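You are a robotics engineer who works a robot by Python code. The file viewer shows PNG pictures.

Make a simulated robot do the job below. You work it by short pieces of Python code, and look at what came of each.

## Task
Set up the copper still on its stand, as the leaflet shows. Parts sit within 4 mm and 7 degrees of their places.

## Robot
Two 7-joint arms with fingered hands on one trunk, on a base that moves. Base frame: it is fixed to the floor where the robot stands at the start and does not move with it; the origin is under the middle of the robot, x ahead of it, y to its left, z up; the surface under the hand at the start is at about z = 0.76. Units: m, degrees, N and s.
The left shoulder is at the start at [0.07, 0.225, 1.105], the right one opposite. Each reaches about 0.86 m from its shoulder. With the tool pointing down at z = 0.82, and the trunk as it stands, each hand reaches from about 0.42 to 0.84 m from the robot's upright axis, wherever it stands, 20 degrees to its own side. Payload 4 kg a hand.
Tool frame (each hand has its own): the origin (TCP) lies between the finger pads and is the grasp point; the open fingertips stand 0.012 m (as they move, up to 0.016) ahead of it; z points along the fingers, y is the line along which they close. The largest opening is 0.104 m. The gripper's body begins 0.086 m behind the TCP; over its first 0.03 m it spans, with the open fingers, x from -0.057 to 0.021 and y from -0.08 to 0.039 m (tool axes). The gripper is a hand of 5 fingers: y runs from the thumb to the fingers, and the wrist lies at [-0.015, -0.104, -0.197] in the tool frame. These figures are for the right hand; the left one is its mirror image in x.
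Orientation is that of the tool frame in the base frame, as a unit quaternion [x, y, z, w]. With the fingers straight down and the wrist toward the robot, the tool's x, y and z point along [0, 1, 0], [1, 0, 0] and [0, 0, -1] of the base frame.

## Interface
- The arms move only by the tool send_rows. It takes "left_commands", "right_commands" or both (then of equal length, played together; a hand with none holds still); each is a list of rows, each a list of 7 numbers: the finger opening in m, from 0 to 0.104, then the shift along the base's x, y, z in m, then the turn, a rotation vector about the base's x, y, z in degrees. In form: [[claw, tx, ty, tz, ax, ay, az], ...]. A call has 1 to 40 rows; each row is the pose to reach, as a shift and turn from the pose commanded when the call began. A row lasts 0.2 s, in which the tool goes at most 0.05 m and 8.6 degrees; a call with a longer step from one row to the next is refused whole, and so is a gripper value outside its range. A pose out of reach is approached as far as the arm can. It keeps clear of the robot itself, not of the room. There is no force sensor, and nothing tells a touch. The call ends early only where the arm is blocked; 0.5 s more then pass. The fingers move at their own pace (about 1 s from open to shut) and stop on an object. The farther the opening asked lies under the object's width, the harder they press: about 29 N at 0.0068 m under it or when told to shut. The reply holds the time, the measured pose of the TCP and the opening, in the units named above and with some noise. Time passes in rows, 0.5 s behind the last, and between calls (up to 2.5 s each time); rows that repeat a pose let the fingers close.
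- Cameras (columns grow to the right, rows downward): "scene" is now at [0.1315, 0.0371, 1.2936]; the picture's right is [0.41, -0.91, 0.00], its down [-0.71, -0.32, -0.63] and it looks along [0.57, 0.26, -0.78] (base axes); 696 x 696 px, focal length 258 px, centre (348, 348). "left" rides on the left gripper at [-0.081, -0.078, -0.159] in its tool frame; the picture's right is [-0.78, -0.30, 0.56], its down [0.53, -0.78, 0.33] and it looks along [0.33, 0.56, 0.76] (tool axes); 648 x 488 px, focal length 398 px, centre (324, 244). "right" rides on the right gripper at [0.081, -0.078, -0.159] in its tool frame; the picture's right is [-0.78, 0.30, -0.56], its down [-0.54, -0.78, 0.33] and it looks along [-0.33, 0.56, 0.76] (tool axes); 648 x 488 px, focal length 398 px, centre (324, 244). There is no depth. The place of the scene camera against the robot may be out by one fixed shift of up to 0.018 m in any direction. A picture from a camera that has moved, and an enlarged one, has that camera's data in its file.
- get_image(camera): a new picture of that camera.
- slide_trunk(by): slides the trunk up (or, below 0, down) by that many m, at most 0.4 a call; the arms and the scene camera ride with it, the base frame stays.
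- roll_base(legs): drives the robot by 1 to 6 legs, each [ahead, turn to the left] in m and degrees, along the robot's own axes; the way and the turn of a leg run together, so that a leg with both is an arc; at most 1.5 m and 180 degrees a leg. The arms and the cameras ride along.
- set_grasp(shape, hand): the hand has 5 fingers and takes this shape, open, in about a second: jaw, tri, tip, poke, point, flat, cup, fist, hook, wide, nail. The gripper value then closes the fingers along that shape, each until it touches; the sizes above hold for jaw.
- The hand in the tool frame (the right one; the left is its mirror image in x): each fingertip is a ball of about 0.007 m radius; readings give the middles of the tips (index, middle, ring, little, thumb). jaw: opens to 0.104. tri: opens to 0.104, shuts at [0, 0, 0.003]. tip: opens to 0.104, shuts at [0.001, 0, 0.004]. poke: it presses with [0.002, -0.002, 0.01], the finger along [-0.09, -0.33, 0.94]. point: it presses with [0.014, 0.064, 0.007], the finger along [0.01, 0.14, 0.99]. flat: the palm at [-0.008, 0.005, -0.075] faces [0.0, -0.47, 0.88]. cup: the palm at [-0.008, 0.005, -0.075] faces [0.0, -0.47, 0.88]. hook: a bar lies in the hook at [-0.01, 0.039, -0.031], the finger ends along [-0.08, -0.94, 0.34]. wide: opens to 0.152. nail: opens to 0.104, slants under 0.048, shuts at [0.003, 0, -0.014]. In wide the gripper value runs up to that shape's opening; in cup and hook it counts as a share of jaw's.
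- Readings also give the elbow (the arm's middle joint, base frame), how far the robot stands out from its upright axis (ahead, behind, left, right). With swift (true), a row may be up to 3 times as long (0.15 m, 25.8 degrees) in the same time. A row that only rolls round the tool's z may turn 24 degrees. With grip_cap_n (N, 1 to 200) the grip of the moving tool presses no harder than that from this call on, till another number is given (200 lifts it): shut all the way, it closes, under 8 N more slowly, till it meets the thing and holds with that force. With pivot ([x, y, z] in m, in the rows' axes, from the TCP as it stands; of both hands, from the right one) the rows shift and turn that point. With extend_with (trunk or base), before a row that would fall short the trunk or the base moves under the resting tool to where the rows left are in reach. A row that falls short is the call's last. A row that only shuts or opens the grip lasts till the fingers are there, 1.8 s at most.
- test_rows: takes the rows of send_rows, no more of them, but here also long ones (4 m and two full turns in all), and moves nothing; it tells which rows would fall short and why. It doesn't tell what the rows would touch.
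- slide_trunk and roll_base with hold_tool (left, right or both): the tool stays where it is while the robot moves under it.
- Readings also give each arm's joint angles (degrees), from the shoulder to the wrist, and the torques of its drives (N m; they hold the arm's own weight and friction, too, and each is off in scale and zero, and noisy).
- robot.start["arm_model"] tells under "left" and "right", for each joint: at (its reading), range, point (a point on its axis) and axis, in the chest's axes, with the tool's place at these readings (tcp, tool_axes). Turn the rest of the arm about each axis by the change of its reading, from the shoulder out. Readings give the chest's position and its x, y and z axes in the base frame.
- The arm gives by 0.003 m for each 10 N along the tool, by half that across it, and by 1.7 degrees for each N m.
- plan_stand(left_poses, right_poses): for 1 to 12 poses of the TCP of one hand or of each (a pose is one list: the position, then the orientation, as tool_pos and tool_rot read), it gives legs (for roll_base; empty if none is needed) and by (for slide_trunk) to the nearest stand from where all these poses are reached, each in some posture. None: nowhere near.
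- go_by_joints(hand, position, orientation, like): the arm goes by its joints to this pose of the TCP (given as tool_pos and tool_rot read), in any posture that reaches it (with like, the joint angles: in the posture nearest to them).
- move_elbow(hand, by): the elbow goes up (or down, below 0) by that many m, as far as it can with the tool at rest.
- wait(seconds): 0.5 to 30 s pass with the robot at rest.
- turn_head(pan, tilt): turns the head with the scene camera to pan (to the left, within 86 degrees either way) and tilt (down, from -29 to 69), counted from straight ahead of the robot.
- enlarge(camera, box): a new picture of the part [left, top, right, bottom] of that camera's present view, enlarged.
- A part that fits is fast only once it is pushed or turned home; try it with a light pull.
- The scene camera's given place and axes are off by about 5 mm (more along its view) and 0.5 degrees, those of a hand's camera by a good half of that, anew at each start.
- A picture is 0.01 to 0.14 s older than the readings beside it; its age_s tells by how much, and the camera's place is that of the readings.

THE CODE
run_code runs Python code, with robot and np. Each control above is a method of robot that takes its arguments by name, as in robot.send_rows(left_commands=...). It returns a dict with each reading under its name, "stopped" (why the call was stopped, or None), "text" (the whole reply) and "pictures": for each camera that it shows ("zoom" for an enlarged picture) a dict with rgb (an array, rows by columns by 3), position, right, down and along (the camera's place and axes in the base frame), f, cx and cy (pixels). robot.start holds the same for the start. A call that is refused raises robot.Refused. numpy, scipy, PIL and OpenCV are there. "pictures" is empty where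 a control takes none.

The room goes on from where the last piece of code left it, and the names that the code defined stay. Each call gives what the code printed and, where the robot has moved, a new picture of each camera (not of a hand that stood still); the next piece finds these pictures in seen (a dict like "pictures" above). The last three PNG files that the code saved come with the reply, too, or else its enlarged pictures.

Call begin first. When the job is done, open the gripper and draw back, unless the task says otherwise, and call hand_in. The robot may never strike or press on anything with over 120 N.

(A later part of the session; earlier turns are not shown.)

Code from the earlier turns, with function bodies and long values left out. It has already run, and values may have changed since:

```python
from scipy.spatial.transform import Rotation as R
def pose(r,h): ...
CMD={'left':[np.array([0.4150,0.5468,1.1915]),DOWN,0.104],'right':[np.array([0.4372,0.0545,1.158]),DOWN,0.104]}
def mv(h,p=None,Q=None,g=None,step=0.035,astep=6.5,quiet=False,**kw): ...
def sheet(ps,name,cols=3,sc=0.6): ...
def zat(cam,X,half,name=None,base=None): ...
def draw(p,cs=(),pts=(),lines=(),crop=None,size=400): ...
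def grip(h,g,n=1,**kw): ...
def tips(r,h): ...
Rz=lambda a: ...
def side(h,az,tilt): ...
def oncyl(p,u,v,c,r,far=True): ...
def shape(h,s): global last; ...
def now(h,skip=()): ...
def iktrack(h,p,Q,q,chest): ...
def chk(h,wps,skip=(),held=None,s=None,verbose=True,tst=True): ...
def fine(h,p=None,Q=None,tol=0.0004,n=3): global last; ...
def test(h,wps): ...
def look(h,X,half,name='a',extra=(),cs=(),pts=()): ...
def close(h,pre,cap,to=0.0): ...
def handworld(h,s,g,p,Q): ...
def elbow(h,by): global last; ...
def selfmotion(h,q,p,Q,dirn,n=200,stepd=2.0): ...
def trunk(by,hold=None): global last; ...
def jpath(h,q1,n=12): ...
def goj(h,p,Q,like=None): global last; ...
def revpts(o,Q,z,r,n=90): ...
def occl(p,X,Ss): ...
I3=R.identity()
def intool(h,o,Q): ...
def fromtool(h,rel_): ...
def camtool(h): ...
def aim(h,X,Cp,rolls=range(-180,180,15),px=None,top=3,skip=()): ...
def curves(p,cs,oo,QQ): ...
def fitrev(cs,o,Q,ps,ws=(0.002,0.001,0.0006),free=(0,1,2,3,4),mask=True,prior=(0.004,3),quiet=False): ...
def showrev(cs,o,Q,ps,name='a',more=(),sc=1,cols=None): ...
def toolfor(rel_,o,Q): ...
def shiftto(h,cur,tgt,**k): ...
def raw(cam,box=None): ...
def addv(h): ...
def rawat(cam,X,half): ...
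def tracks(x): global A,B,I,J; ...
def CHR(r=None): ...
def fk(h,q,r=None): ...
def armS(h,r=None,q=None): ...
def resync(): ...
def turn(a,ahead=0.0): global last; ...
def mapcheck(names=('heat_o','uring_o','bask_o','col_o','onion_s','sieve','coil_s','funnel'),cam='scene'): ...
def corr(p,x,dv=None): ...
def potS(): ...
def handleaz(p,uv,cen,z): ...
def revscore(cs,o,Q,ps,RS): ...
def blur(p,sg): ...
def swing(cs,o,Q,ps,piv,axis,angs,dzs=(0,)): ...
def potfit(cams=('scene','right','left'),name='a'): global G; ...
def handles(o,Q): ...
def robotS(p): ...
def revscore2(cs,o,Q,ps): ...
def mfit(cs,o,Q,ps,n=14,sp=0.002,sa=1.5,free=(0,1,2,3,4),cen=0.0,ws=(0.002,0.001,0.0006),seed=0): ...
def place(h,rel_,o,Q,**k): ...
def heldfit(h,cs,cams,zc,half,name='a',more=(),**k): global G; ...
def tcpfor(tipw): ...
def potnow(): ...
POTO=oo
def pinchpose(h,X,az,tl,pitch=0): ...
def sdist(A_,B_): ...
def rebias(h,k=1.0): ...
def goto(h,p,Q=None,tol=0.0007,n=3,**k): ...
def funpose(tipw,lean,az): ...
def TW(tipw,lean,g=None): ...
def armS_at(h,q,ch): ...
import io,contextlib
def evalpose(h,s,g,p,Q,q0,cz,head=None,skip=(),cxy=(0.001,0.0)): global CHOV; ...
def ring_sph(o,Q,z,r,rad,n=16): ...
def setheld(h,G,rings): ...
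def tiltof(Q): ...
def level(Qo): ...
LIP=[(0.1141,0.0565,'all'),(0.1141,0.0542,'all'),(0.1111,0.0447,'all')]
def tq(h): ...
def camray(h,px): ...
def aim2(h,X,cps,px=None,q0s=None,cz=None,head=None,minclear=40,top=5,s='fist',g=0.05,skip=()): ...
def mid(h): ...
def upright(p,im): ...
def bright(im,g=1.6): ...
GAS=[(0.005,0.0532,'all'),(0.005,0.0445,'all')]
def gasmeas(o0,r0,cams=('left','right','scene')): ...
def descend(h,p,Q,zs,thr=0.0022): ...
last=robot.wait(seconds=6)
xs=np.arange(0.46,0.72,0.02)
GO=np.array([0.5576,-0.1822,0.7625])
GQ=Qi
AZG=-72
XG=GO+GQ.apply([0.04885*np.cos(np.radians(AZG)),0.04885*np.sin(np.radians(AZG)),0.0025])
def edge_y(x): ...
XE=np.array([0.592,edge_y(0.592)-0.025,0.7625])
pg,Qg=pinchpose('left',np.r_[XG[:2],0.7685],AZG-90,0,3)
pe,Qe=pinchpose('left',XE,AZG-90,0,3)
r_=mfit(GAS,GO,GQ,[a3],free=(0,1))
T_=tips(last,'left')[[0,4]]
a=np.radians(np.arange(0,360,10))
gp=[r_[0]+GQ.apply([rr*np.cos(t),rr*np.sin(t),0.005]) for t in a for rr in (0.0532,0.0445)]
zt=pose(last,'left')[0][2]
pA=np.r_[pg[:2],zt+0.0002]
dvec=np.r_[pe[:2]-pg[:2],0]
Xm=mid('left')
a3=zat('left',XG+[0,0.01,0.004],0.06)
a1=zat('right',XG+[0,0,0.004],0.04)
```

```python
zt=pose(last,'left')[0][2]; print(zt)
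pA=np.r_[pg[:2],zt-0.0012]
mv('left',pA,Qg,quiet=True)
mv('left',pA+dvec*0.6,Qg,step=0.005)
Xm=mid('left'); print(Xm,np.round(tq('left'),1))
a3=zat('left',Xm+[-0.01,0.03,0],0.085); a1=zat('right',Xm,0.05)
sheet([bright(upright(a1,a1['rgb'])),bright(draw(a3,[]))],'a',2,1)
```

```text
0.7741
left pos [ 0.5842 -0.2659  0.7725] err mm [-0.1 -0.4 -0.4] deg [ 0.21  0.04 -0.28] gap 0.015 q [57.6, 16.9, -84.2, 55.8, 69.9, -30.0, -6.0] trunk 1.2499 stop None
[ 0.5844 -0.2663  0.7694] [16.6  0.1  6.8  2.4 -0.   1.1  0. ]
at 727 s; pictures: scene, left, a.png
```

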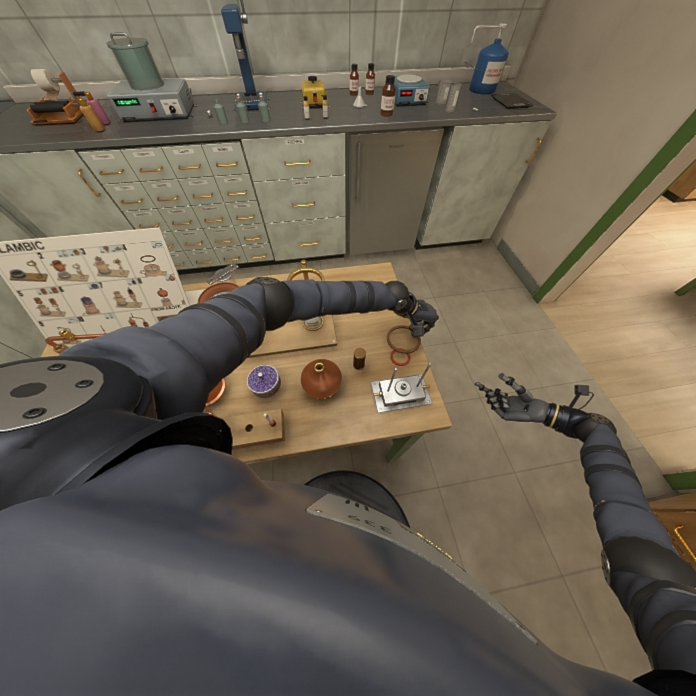

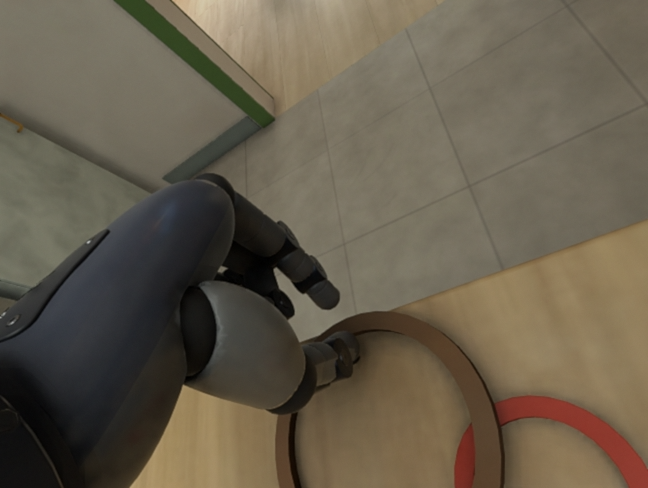

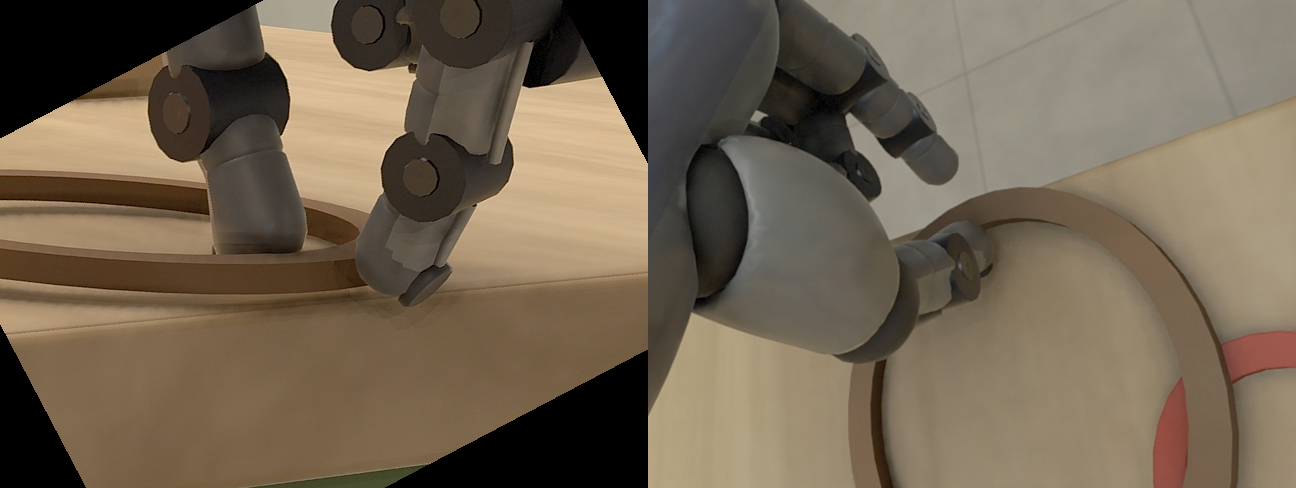

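```python
pB=pA+dvec+[0.008,0.0,0]
mv('left',pB,Qg,step=0.004)
Xm=mid('left'); T_=tips(last,'left')[[0,4]]; print(T_,edge_y(T_[1,0]),np.round(tq('left'),1))
a3=zat('left',Xm+[-0.01,0.035,0],0.085); a1=zat('right',Xm,0.05); a2=zat('scene',Xm+[-0.02,0.04,0],0.09)
r_=mfit(GAS,np.array([0.583,-0.239,0.760]),I3,[a3],free=(0,1),sp=0.004,n=25)
a=np.radians(np.arange(0,360,10)); gp=[r_[0]+np.array([rr*np.cos(t),rr*np.sin(t),0.005]) for t in a for rr in (0.0532,0.0445)]
sheet([bright(upright(a1,a1['rgb'])),bright(draw(a3,[],pts=gp+list(T_)+[[x,edge_y(x),0.76] for x in xs])),draw(a2,[],pts=gp)],'a',3,0.8)
```

```text
left pos [ 0.5996 -0.2913  0.7723] err mm [-0.4 -1.1 -0.6] deg [ 0.08  0.13 -0.28] gap 0.0153 q [58.3, 9.8, -81.2, 43.2, 77.6, -30.6, -17.5] trunk 1.2499 stop None
[[ 0.6039 -0.3053  0.7693]
 [ 0.5952 -0.2761  0.7687]] -0.2649649910967982 [18.1 -1.4  5.7  2.3  0.1  0.9  0. ]
5.17 [ 0.5813 -0.2375  0.76  ] axis [0. 0.]
5.112 [ 0.581  -0.2374  0.76  ] axis [0. 0.]
5.109 [ 0.5809 -0.2373  0.76  ] axis [0. 0.]
at 730 s; pictures: scene, left, a.png
```

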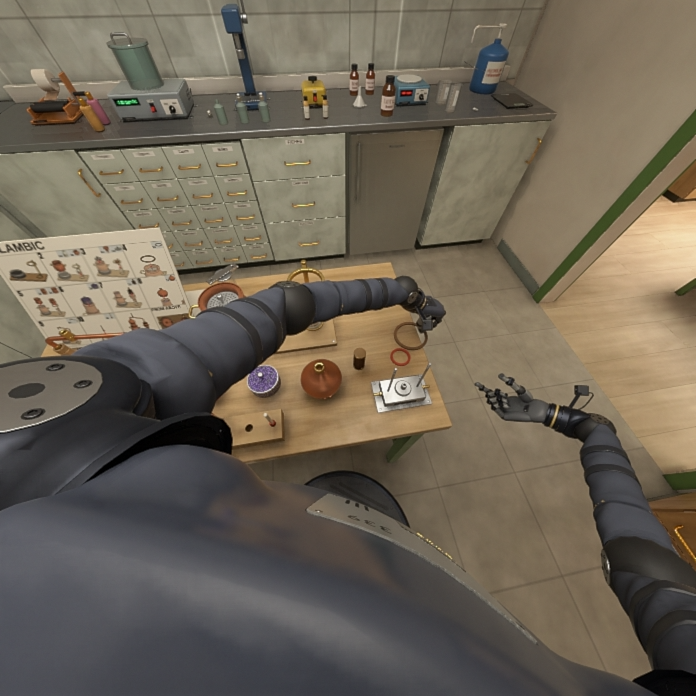

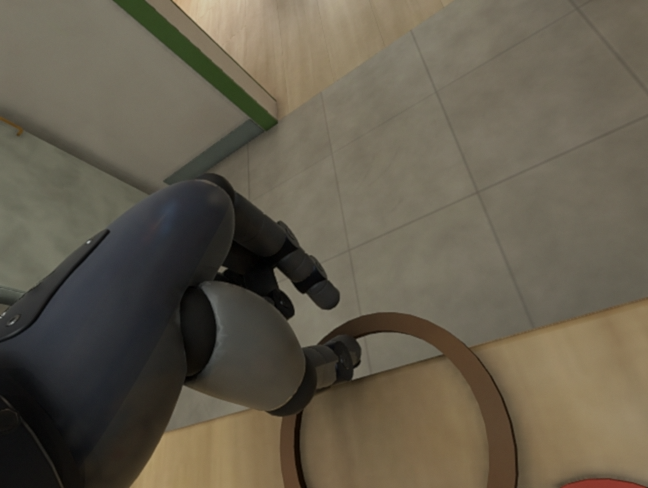

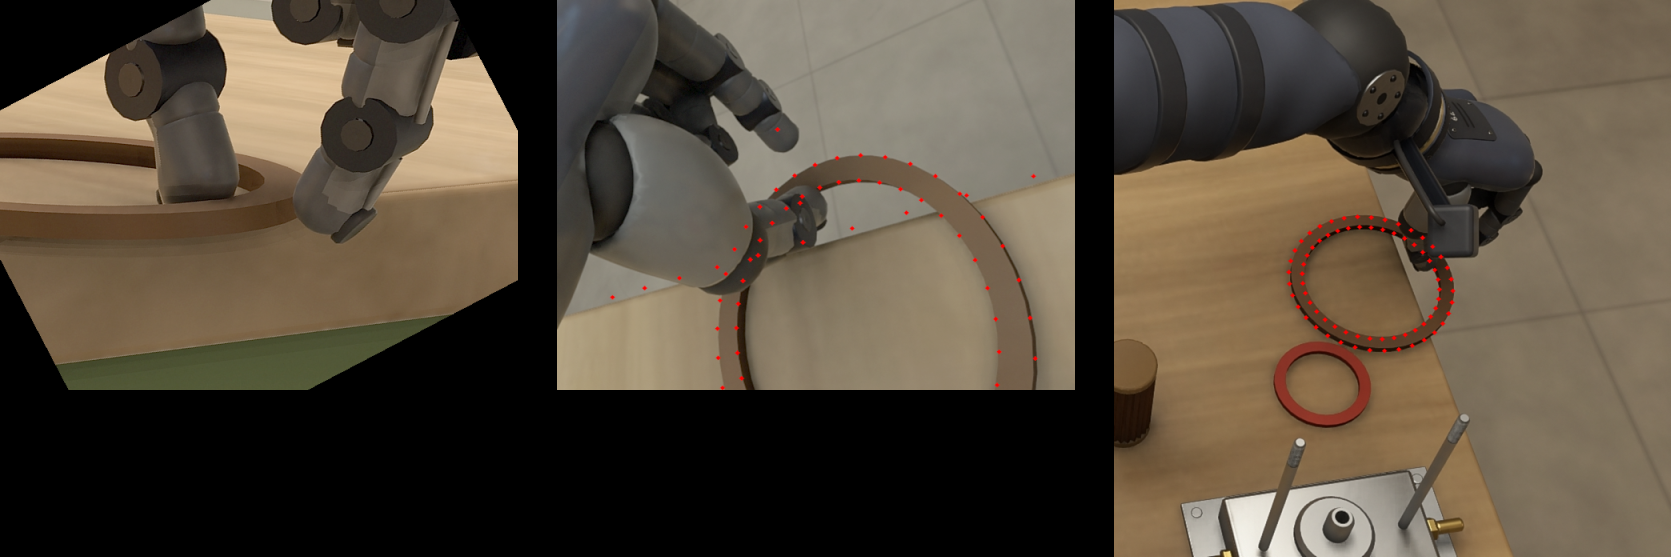

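```python
GO=np.array([0.581,-0.2375,0.760])
u=Qg.apply([0,1,0]); u[2]=0; u/=np.linalg.norm(u)
pC=np.r_[(pB-0.001*u)[:2],0.7675]
mv('left',np.r_[pC[:2],pB[2]],Qg,quiet=True)
mv('left',pC,Qg,step=0.003)
grip('left',0.012,grip_cap_n=3)
T_=tips(last,'left')[[0,4]]; print(T_,np.round(tq('left'),1))
a1=zat('right',mid('left')+[0,0,0.002],0.025)
a=np.radians(np.arange(-170,0,3)); gp=[GO+np.array([0.0532*np.cos(t),0.0532*np.sin(t),z]) for t in a for z in (0,0.005)]
def ball(p,c,r=0.007):
    d=c-p['position']; d/=np.linalg.norm(d); e1=np.cross(d,[0,0,1]); e1/=np.linalg.norm(e1); e2=np.cross(d,e1)
    return [c+r*(np.cos(t)*e1+np.sin(t)*e2) for t in np.radians(np.arange(0,360,15))]+[c]
sheet([bright(upright(a1,a1['rgb'])),bright(upright(a1,draw(a1,[],pts=gp+ball(a1,T_[0])+ball(a1,T_[1]))))],'a',2,1.2)
```

```text
left pos [ 0.5998 -0.2891  0.7664] err mm [ 0.2  0.2 -1.1] deg [ 0.06  0.25 -0.04] gap 0.0153 q [57.7, 9.3, -80.8, 42.1, 78.2, -30.2, -18.9] trunk 1.2499 stop None
[[ 0.6019 -0.2999  0.7634]
 [ 0.5961 -0.2782  0.764 ]] [18.3 -1.6  5.6  2.3  0.1  1.   0. ]
at 732 s; pictures: scene, left, a.png
```

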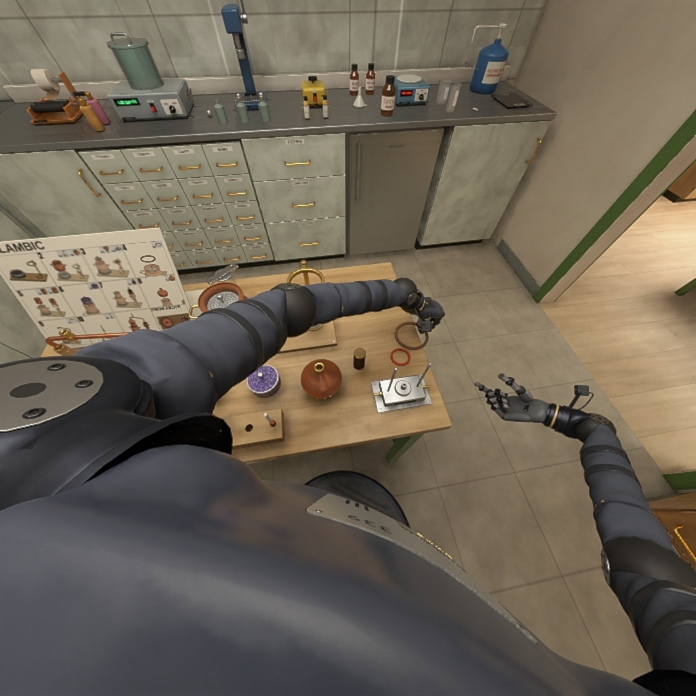

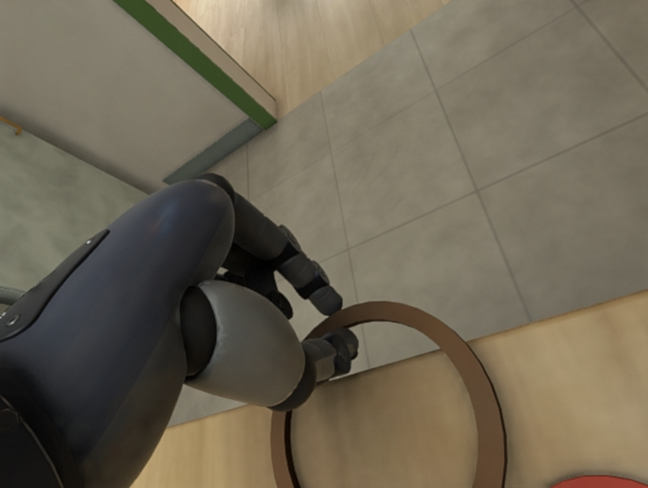

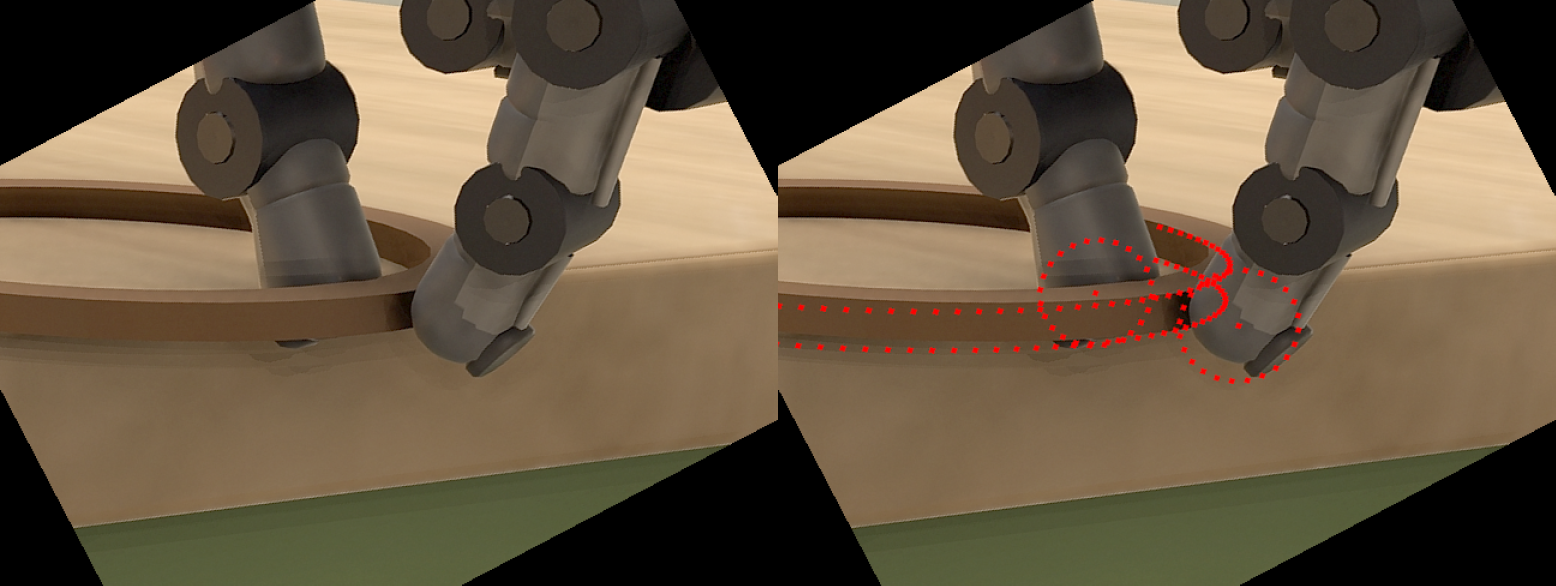

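```python
_,Qg2=pinchpose('left',XE,AZG-90,0,6)
mv('left',pC+[0,0,-0.0012],Qg2,step=0.003)
grip('left',0.0,n=2,grip_cap_n=6)
T_=tips(last,'left')[[0,4]]; print(T_,last['left_finger_gap'],last['left_fingertips'][0],last['left_fingertips'][4])
a1=zat('right',mid('left')+[0,0,0.002],0.025); a2=zat('right',mid('left')+[-0.015,0.045,0.002],0.075); a3=zat('left',mid('left'),0.04)
sheet([bright(upright(a1,a1['rgb'])),bright(upright(a2,a2['rgb'])),bright(a3['rgb'])],'a',3,0.8)
```

```text
left pos [ 0.6    -0.2884  0.7662] err mm [ 0.4  0.9 -0.1] deg [ 0.17  0.16 -0.16] gap 0.0118 q [56.4, 10.8, -80.0, 44.2, 78.3, -27.3, -19.7] trunk 1.25 stop None
[[ 0.6008 -0.298   0.7615]
 [ 0.5978 -0.2797  0.7622]] 0.0001 [-0.0022, 0.0089, 0.0054] [0.0006, -0.0093, 0.0029]
at 734 s; pictures: scene, left, a.png
```

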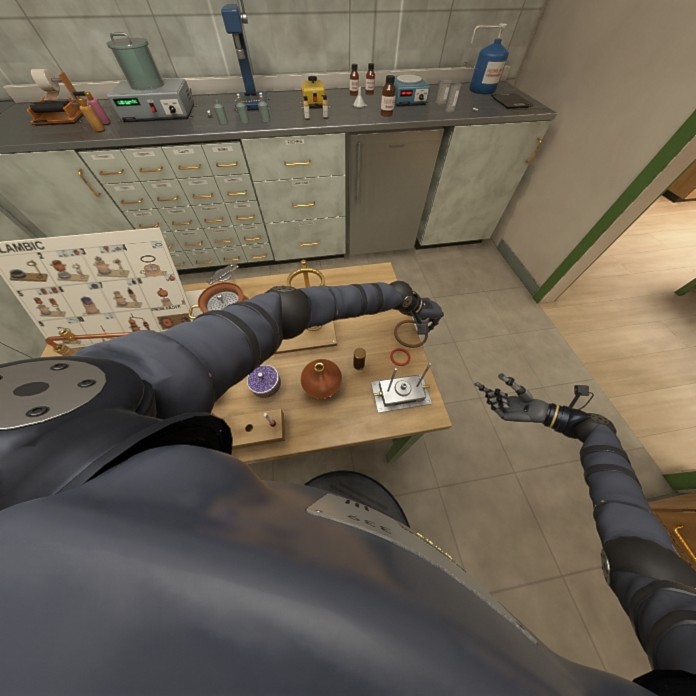

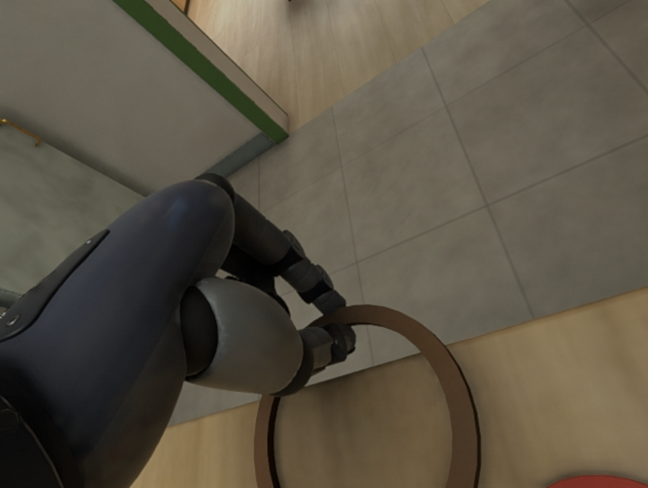

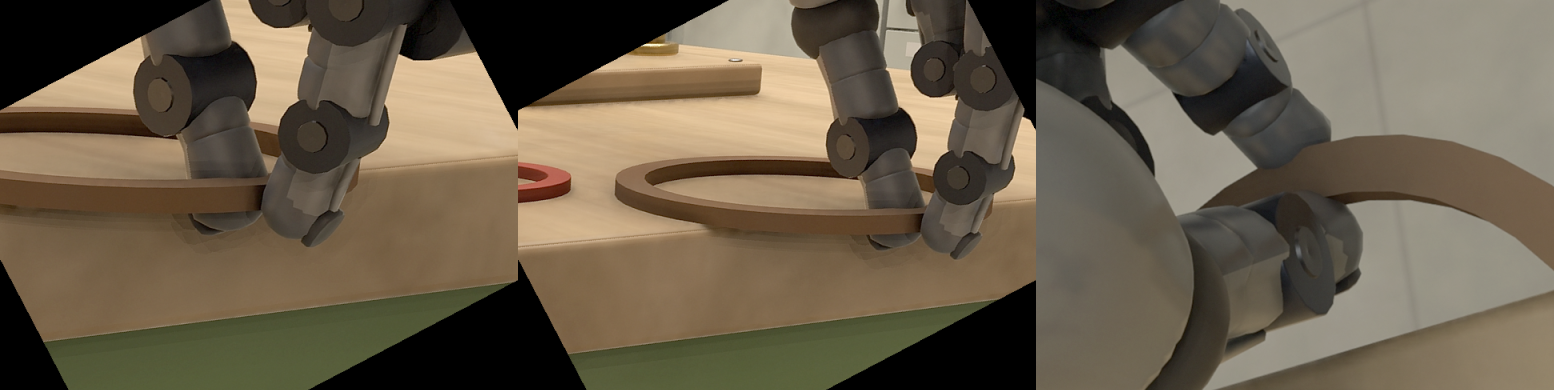

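```python
mv('left',CMD['left'][0]+[0,0,0.016],step=0.005)
mv('left',CMD['left'][0]+[0.0,0.06,0.0],step=0.012)
def gv():
    m=mid('left'); a=zat('right',m+[-0.012,0.04,0.002],0.07); return bright(upright(a,a['rgb'])), zat('left',m+[-0.012,0.04,0.002],0.08)
v0,l0=gv(); print(last['left_finger_gap'],last['left_fingertips'][0],last['left_fingertips'][4])
last=robot.wait(seconds=4); v1,l1=gv(); print(last['left_finger_gap'],last['left_fingertips'][0],last['left_fingertips'][4])
last=robot.wait(seconds=4); v2,l2=gv(); print(last['left_finger_gap'],last['left_fingertips'][0],last['left_fingertips'][4])
sheet([v0,v1,v2,bright(l0['rgb']),bright(l1['rgb']),bright(l2['rgb'])],'a',3,0.8)
```

```text
left pos [ 0.601  -0.2873  0.7821] err mm [ 1.4  2.  -0.2] deg [ 0.17  0.16 -0.16] gap 0.0001 q [57.7, 12.7, -80.5, 48.1, 75.5, -28.6, -15.2] trunk 1.2499 stop None
left pos [ 0.6011 -0.2305  0.7821] err mm [ 1.5 -1.2 -0.2] deg [ 0.06  0.14 -0.16] gap 0.0001 q [56.5, 24.2, -82.8, 62.1, 72.4, -27.5, -9.4] trunk 1.2493 stop None
0.0001 [-0.0004, 0.0085, 0.0049] [-0.0004, -0.009, 0.0048]
0.0001 [-0.0004, 0.0085, 0.0049] [-0.0004, -0.009, 0.0048]
0.0001 [-0.0004, 0.0085, 0.0049] [-0.0004, -0.009, 0.0048]
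at 746 s; pictures: scene, left, a.png
```

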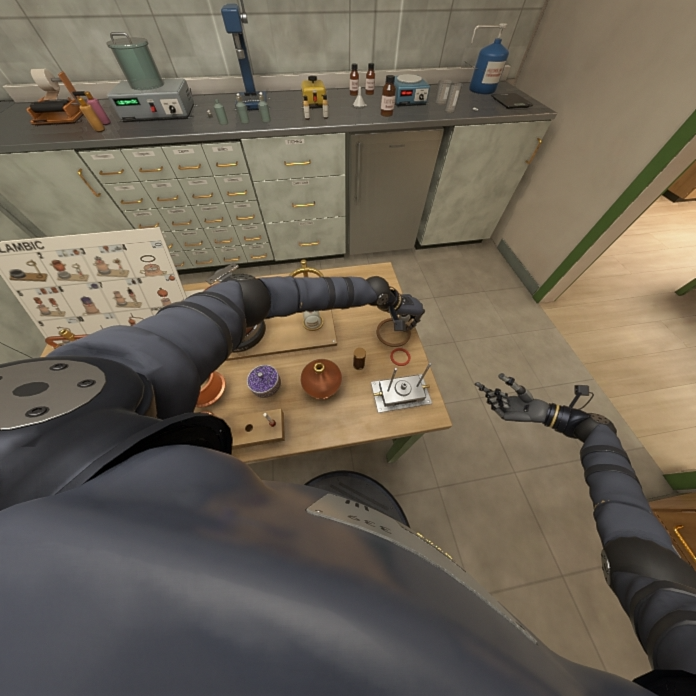

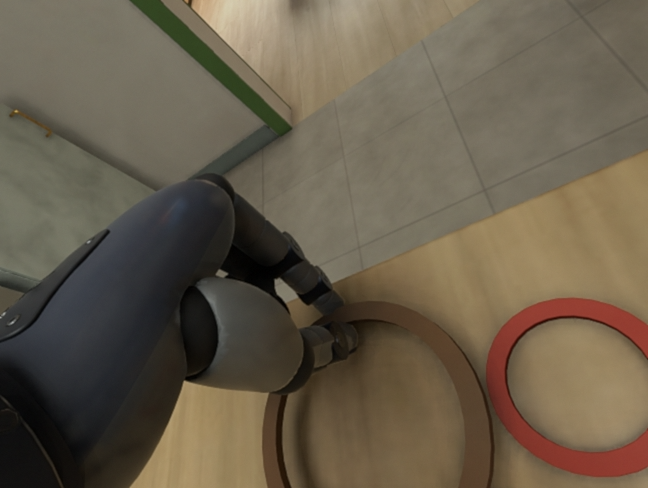

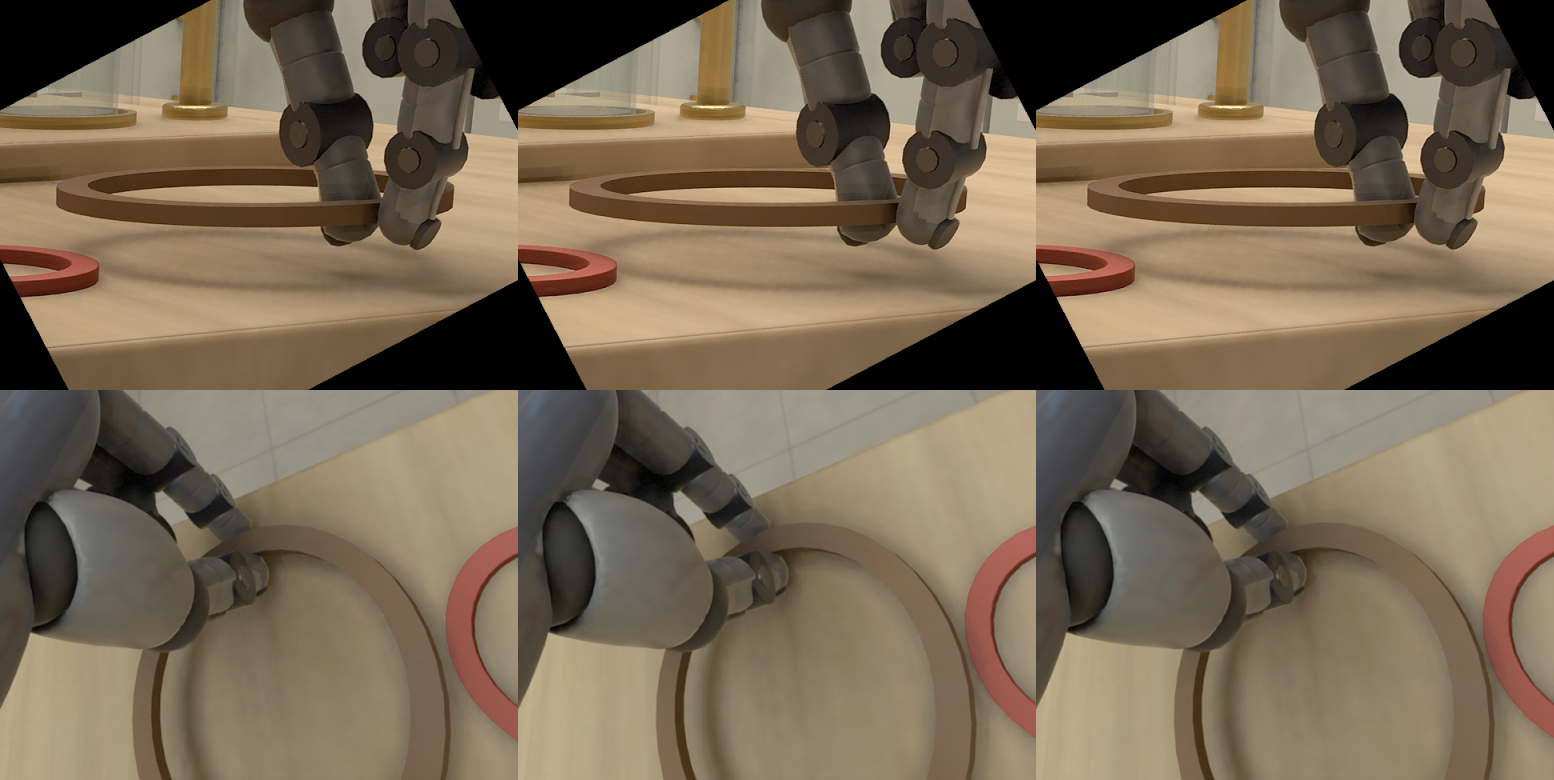

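```python
m=mid('left')
G=intool('left',m-0.04885*u+[0,0,-0.001],I3)
out=heldfit('left',GAS,['left','scene'],0.0,0.08,sp=0.002,sa=1.5,n=20)
o,Qo=fromtool('left',G); print(o,tiltof(Qo),G[0])
setheld('left',G,[(0.0025,0.049,0.005)])
Qc=Rz(50)*CMD['left'][1]
pt,Qt=toolfor(G,np.array([0.6055,0.2903,0.97]),Rz(50)*level(Qo)); print(pt)
chk('left',[([0.58,-0.2,0.9],CMD['left'][1],0),([0.56,-0.15,1.03],Rz(10)*CMD['left'][1],0),([0.58,0.1,1.04],Rz(35)*CMD['left'][1],0),(pt+[0,0,0.04],Qt,0),(pt,Qt,0),(pt-[0,0,0.035],Qt,0)])
```

```text
4.011 [ 0.5846 -0.1824  0.7774] axis [0.0392 0.0187]
4.003 [ 0.5845 -0.1824  0.7775] axis [0.0397 0.0192]
4.002 [ 0.5844 -0.1823  0.7776] axis [0.0409 0.0194]
[ 0.5846 -0.1824  0.7774] [2.2 1.1] [-0.0015 -0.0509 -0.0007]
[0.6529 0.2724 0.9743]
[ 0.58 -0.2   0.9 ] hand [(27, 'table'), (70, 'fixture'), (87, 'uring')] arm [(51, 'uring')] held [(29, 'table'), (60, 'brown')] ik 0.0 [ 64  37 -81  88  64 -40   8]
[ 0.56 -0.15  1.03] hand [(132, 'uring'), (141, 'brown'), (143, 'fixture')] arm [(122, 'uring')] held [(87, 'brown'), (107, 'fixture')] ik 0.0 [ 73  49 -74 109  61 -57  28]
[0.58 0.1  1.04] hand [(74, 'uring'), (126, 'post'), (153, 'funnel')] arm [(213, 'pot')] held [(72, 'uring'), (125, 'pot')] ik 0.0 [ 67  91 -72 126  64 -48  36]
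[0.653 0.272 1.014] hand [(73, 'uring'), (75, 'sieve'), (78, 'pot')] arm [(226, 'sieve')] held [(75, 'sieve'), (78, 'uring')] ik 0.0 [ 63 101 -77 107  74 -36  21]
[0.653 0.272 0.974] hand [(38, 'pot'), (41, 'sieve'), (125, 'jar')] arm [(187, 'sieve')] held [(42, 'pot'), (49, 'sieve')] ik 0.0 [ 61  99 -81 106  69 -30  26]
[0.653 0.272 0.939] hand [(3, 'pot'), (16, 'sieve'), (101, 'heater')] arm [(154, 'sieve')] held [(7, 'pot'), (36, 'sieve')] ik 0.0 [ 59  97 -85 104  62 -25  31]
every row is in reach
at 746 s; pictures: scene, a.png
```

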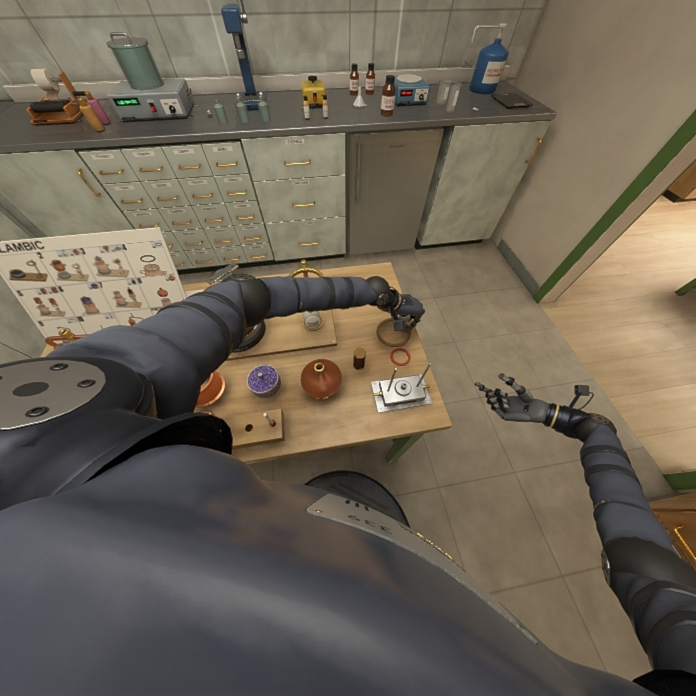

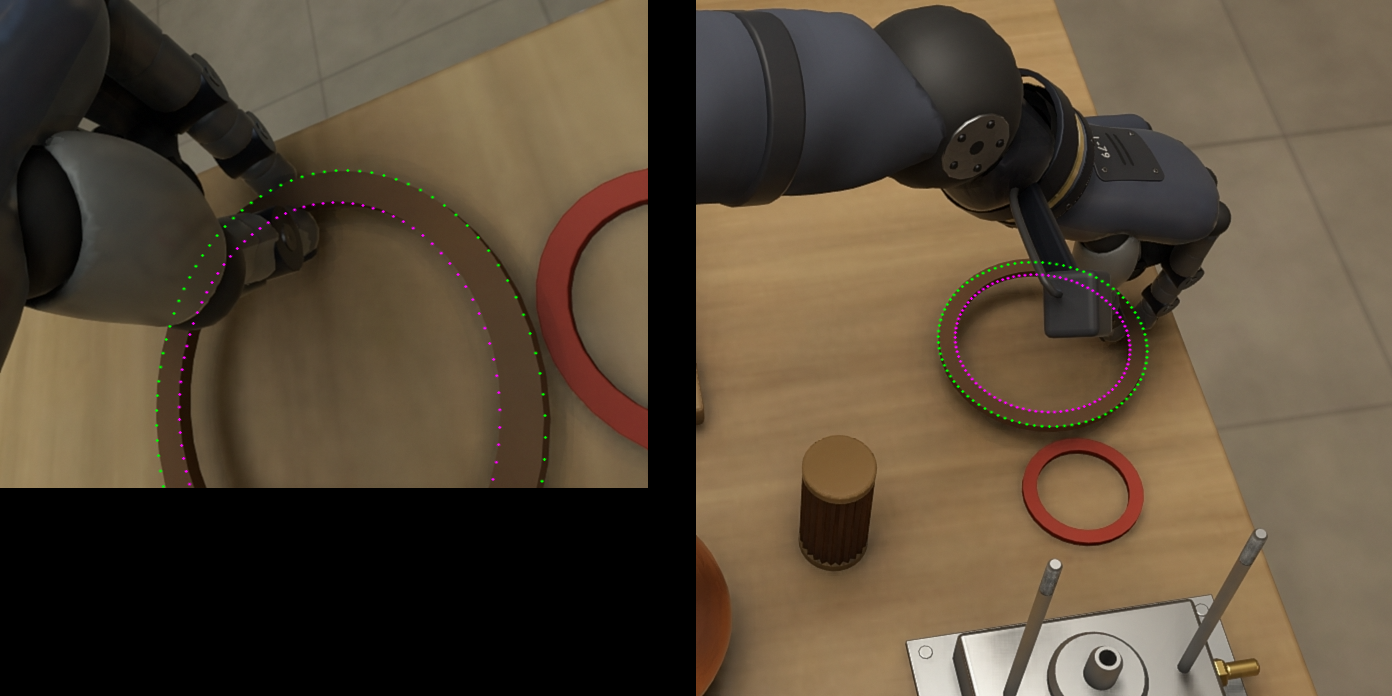

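```python
Q0=CMD['left'][1]
pt,Qt=toolfor(G,np.array([0.6055,0.2903,0.952]),Rz(75)*level(Qo))
wps=[([0.58,-0.2,0.9],Q0,0),([0.56,-0.15,1.03],Rz(15)*Q0,0),([0.59,0.1,1.04],Rz(50)*Q0,0),(pt+[0,0,0.06],Qt,0),(pt,Qt,0)]
chk('left',wps)
for p_,Q_,g_ in wps[:-1]: mv('left',p_,Q_,step=0.025,astep=4,quiet=True)
goto('left',pt,Qt,step=0.015)
last=robot.turn_head(pan=45,tilt=52)
out=heldfit('left',GAS,['left','scene'],-0.01,0.085,sp=0.002,sa=1.5,n=20)
o,Qo=fromtool('left',G); print(o,tiltof(Qo),G[0])
```

```text
[ 0.58 -0.2   0.9 ] hand [(27, 'table'), (70, 'fixture'), (87, 'uring')] arm [(51, 'uring')] held [(29, 'table'), (60, 'brown')] ik 0.0 [ 64  37 -81  88  64 -40   8]
[ 0.56 -0.15  1.03] hand [(132, 'uring'), (141, 'brown'), (143, 'fixture')] arm [(122, 'uring')] held [(87, 'brown'), (106, 'fixture')] ik 0.0 [ 72  48 -74 110  56 -60  36]
[0.59 0.1  1.04] hand [(73, 'uring'), (117, 'post'), (151, 'funnel')] arm [(210, 'pot')] held [(73, 'uring'), (125, 'post')] ik 0.0 [ 66  87 -70 128  51 -60  57]
[0.656 0.294 1.016] hand [(74, 'uring'), (76, 'sieve'), (80, 'pot')] arm [(228, 'sieve')] held [(77, 'sieve'), (77, 'uring')] ik 0.0 [ 63 100 -75 112  52 -51  59]
[0.656 0.294 0.956] hand [(20, 'pot'), (27, 'sieve'), (101, 'jar')] arm [(170, 'sieve')] held [(24, 'pot'), (40, 'sieve')] ik 0.0 [ 59  97 -81 109  42 -45  69]
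every row is in reach
left pos [0.6562 0.2945 0.9589] err mm [0.1 0.4 2.6] deg [ 0.34  0.41 -0.18] gap 0.0001 q [55.2, 96.9, -77.9, 109.4, 42.1, -44.8, 68.6] trunk 1.2501 stop None
5.358 [0.6075 0.2945 0.9497] axis [-0.0218 -0.0422]
5.356 [0.6076 0.2945 0.9496] axis [-0.0239 -0.0425]
5.355 [0.6076 0.2946 0.9496] axis [-0.0236 -0.043 ]
[0.6075 0.2945 0.9497] [-1.2 -2.4] [ 0.0019 -0.0494  0.0049]
at 761 s; pictures: scene, left, a.png
```

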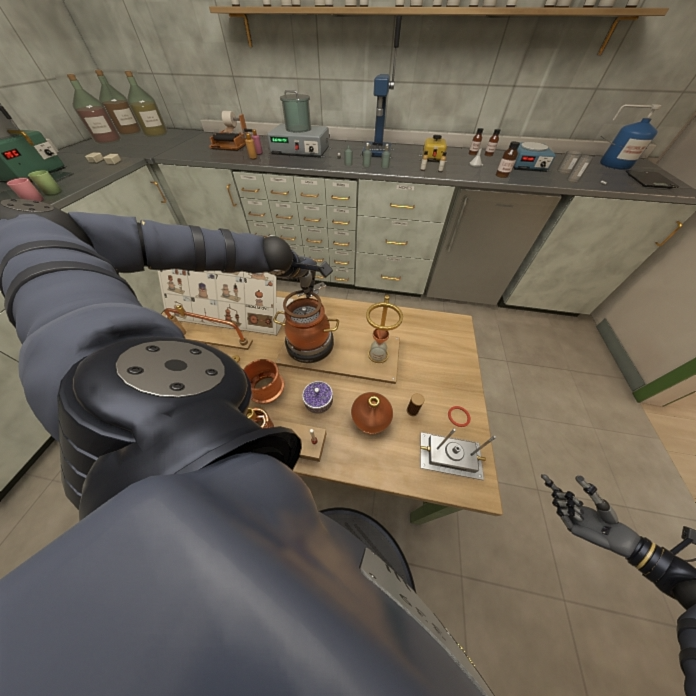

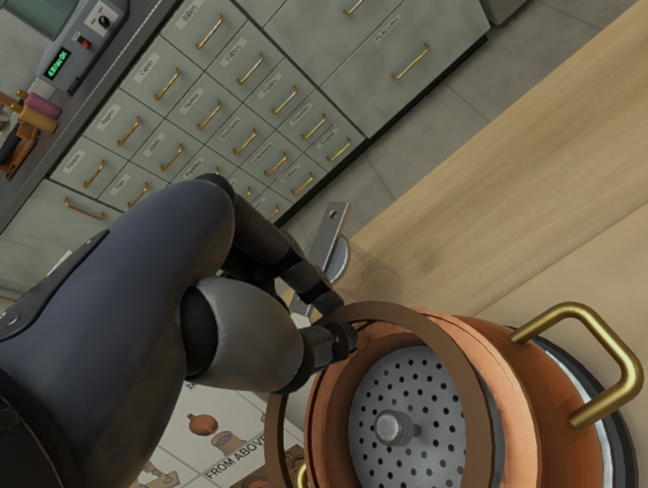

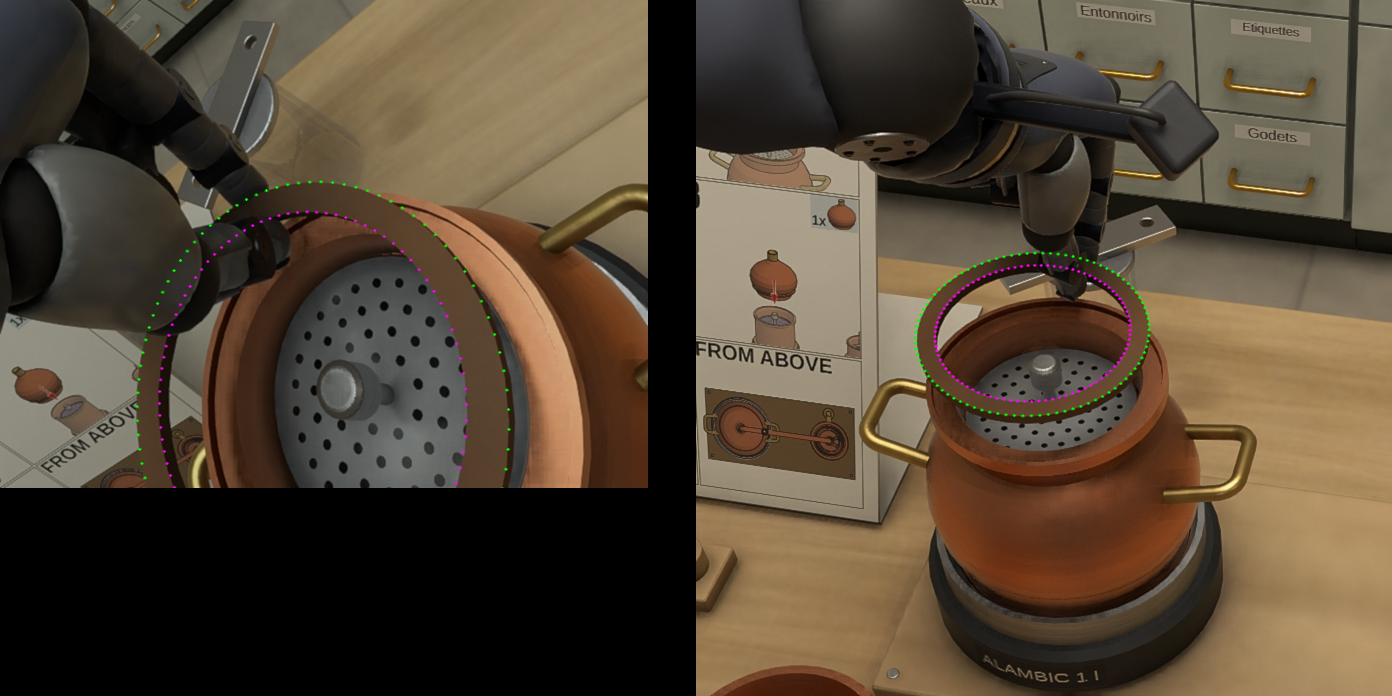

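```python
Qtg=R.from_rotvec(np.radians([0,-5,0]))*level(Qo)
pt,Qt=toolfor(G,np.array([0.6055,0.2903,0.936]),Qtg)
goto('left',pt,Qt,step=0.006)
out=heldfit('left',GAS,['left','scene'],-0.005,0.08,sp=0.0015,sa=1,n=16); ps=out[-1]
o,Qo=fromtool('left',G); print(o,tiltof(Qo),G[0])
def quiet(f,*a,**k):
    with contextlib.redirect_stdout(io.StringIO()): return f(*a,**k)
for p in ps:
    print('pot',quiet(mfit,LIP,np.array(POTO),I3,[p],free=(0,1))[0],'gasket',quiet(mfit,GAS,o,Qo,[p],free=(0,1))[0])
print('pot3',quiet(mfit,LIP,np.array(POTO),I3,ps,free=(0,1,2))[0])
showrev(LIP,np.array(POTO),I3,ps,'b')
```

```text
left pos [0.6537 0.292  0.9483] err mm [ 0.1  1.4 -0.1] deg [-0.02  0.37  0.06] gap 0.001 q [54.2, 97.8, -81.0, 110.4, 33.4, -39.9, 78.1] trunk 1.2501 stop None
4.126 [0.6055 0.2944 0.9377] axis [-0.1401  0.0148]
4.118 [0.6056 0.2944 0.9376] axis [-0.1392  0.0144]
3.936 [0.6068 0.2946 0.9373] axis [-0.0492 -0.0058]
[0.6055 0.2944 0.9377] [-8.1  0.9] [ 0.0046 -0.049   0.0034]
pot [0.6052 0.2898 0.8139] gasket [0.6056 0.2944 0.9377]
pot [0.6057 0.2901 0.8139] gasket [0.6053 0.2942 0.9377]
pot3 [0.6044 0.2894 0.8154]
at 764 s; pictures: scene, left, a.png, b.png
```

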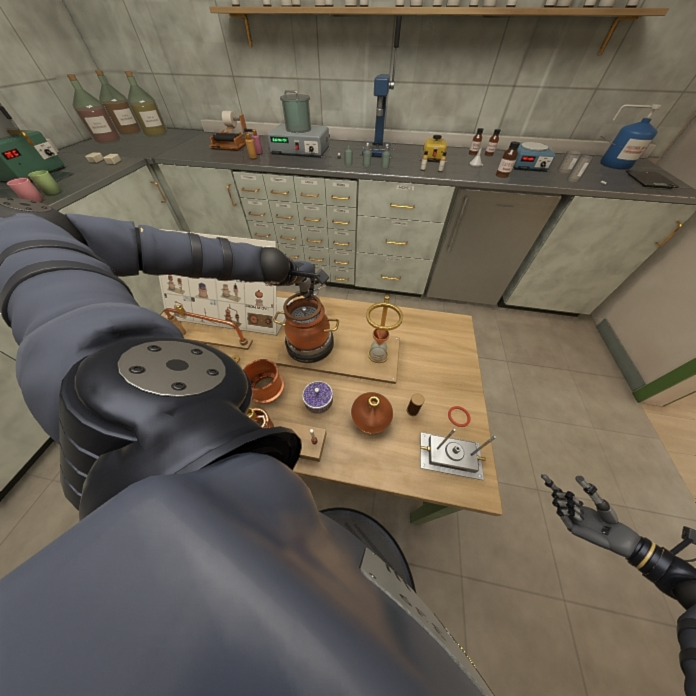

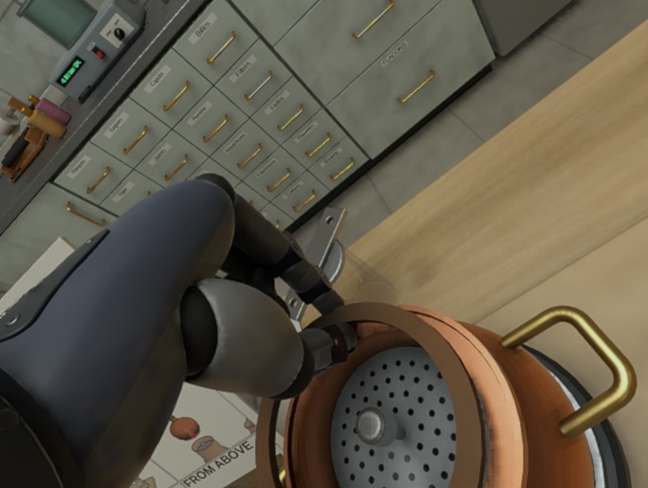

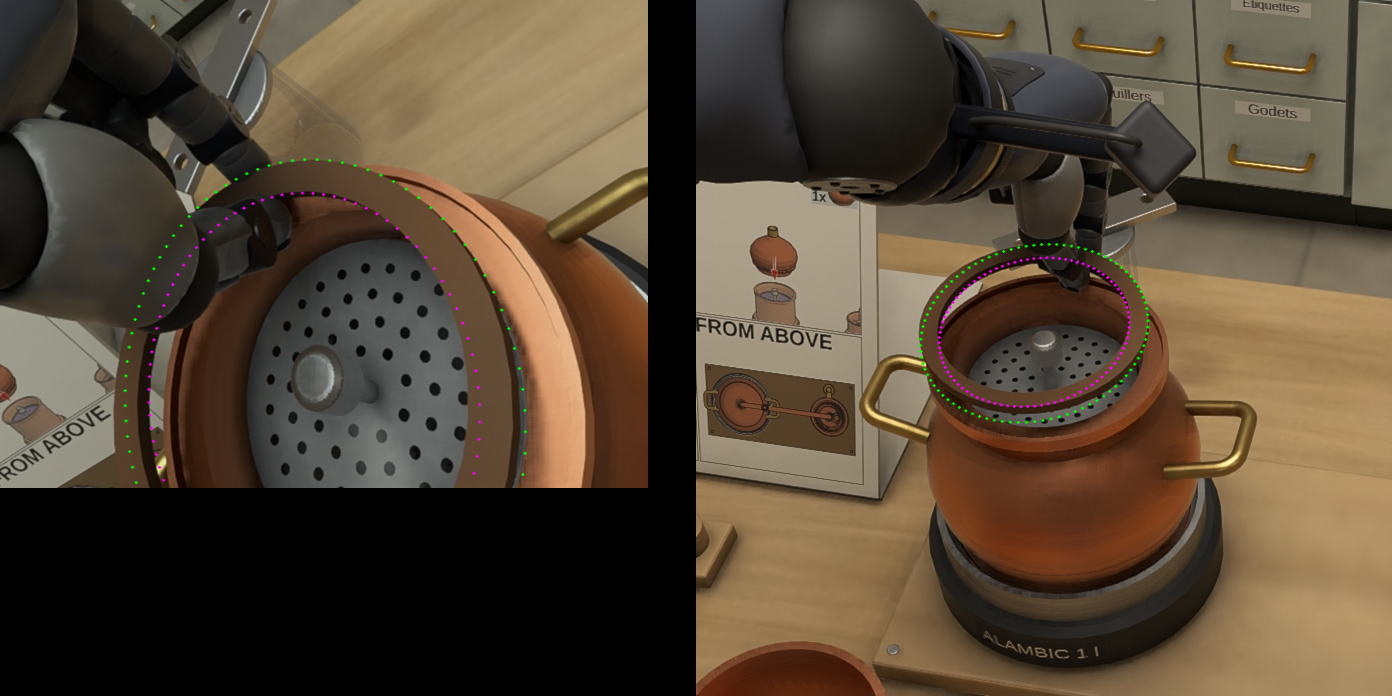

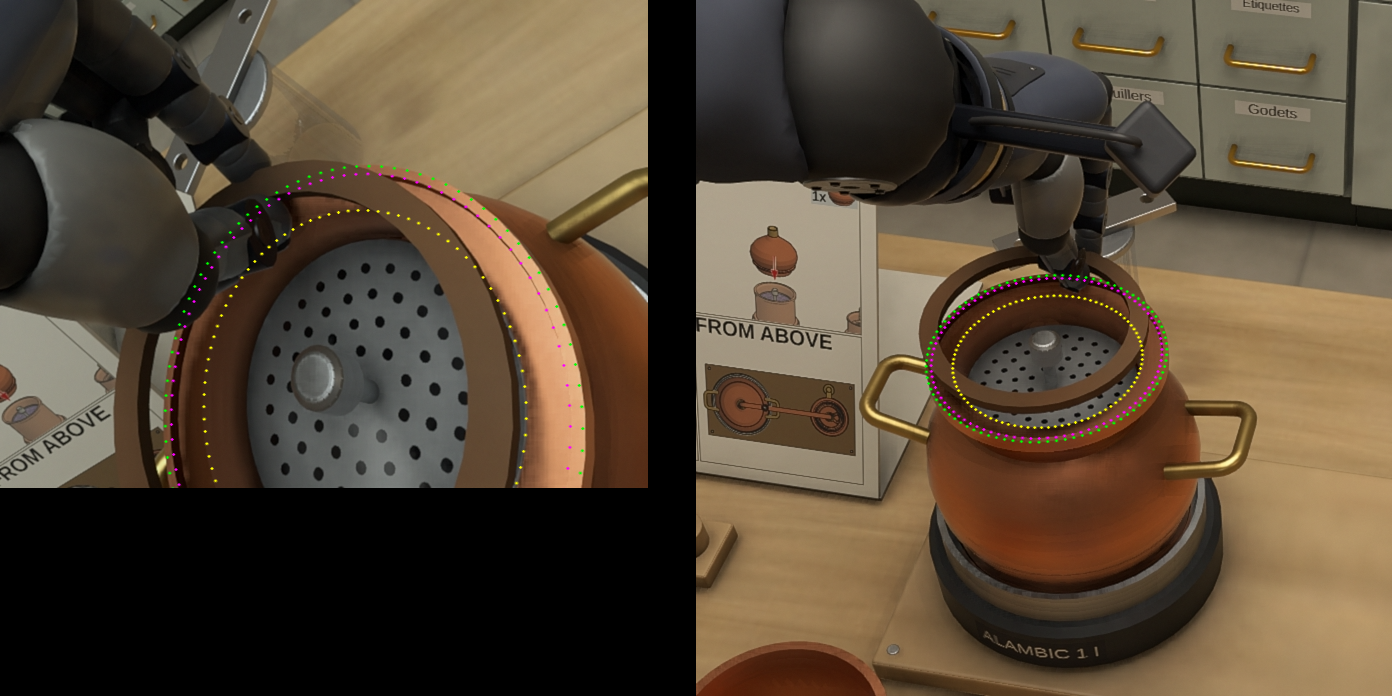

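```python
GAS2=[(0.005,0.0532,'all'),(0.005,0.0445,'all'),(0.0,0.0532,'near'),(0.0,0.0445,'far')]
ps=[zat('left',o,0.08),zat('scene',o,0.075)]
best=[]
for tx in (-5,-2,1):
  for ty in (-2,1):
    Qs=R.from_rotvec(np.radians([-ty,tx,0]))
    b=io.StringIO()
    with contextlib.redirect_stdout(b): r_=mfit(GAS2,np.array([0.605,0.295,0.9375+0.0008*(tx+7)]),Qs,ps,sp=0.001,sa=1,n=6)
    s=float(b.getvalue().split()[0]); best.append((s,r_[0],r_[1])); print(s,r_[0],tiltof(r_[1]))
best.sort(key=lambda r:-r[0]); o,Qo=best[0][1:]
showrev(GAS2,o,Qo,ps,'a')
print(last['left_fingertips'][0],last['left_fingertips'][4],mid('left'))
```

```text
4.886 [0.6066 0.2956 0.9397] [-4.5 -0.9]
4.909 [0.6062 0.2954 0.9403] [-4.  -0.7]
5.631 [0.6061 0.2948 0.9415] [-1.5 -0.7]
5.629 [0.6061 0.2948 0.9415] [-1.5 -0.7]
5.634 [0.6061 0.2948 0.9416] [-1.5 -0.7]
5.622 [0.6061 0.2948 0.9415] [-1.5 -0.7]
[-0.0004, 0.0085, 0.0049] [-0.0004, -0.0093, 0.0032] [0.6539 0.2916 0.9442]
at 764 s; pictures: a.png
```

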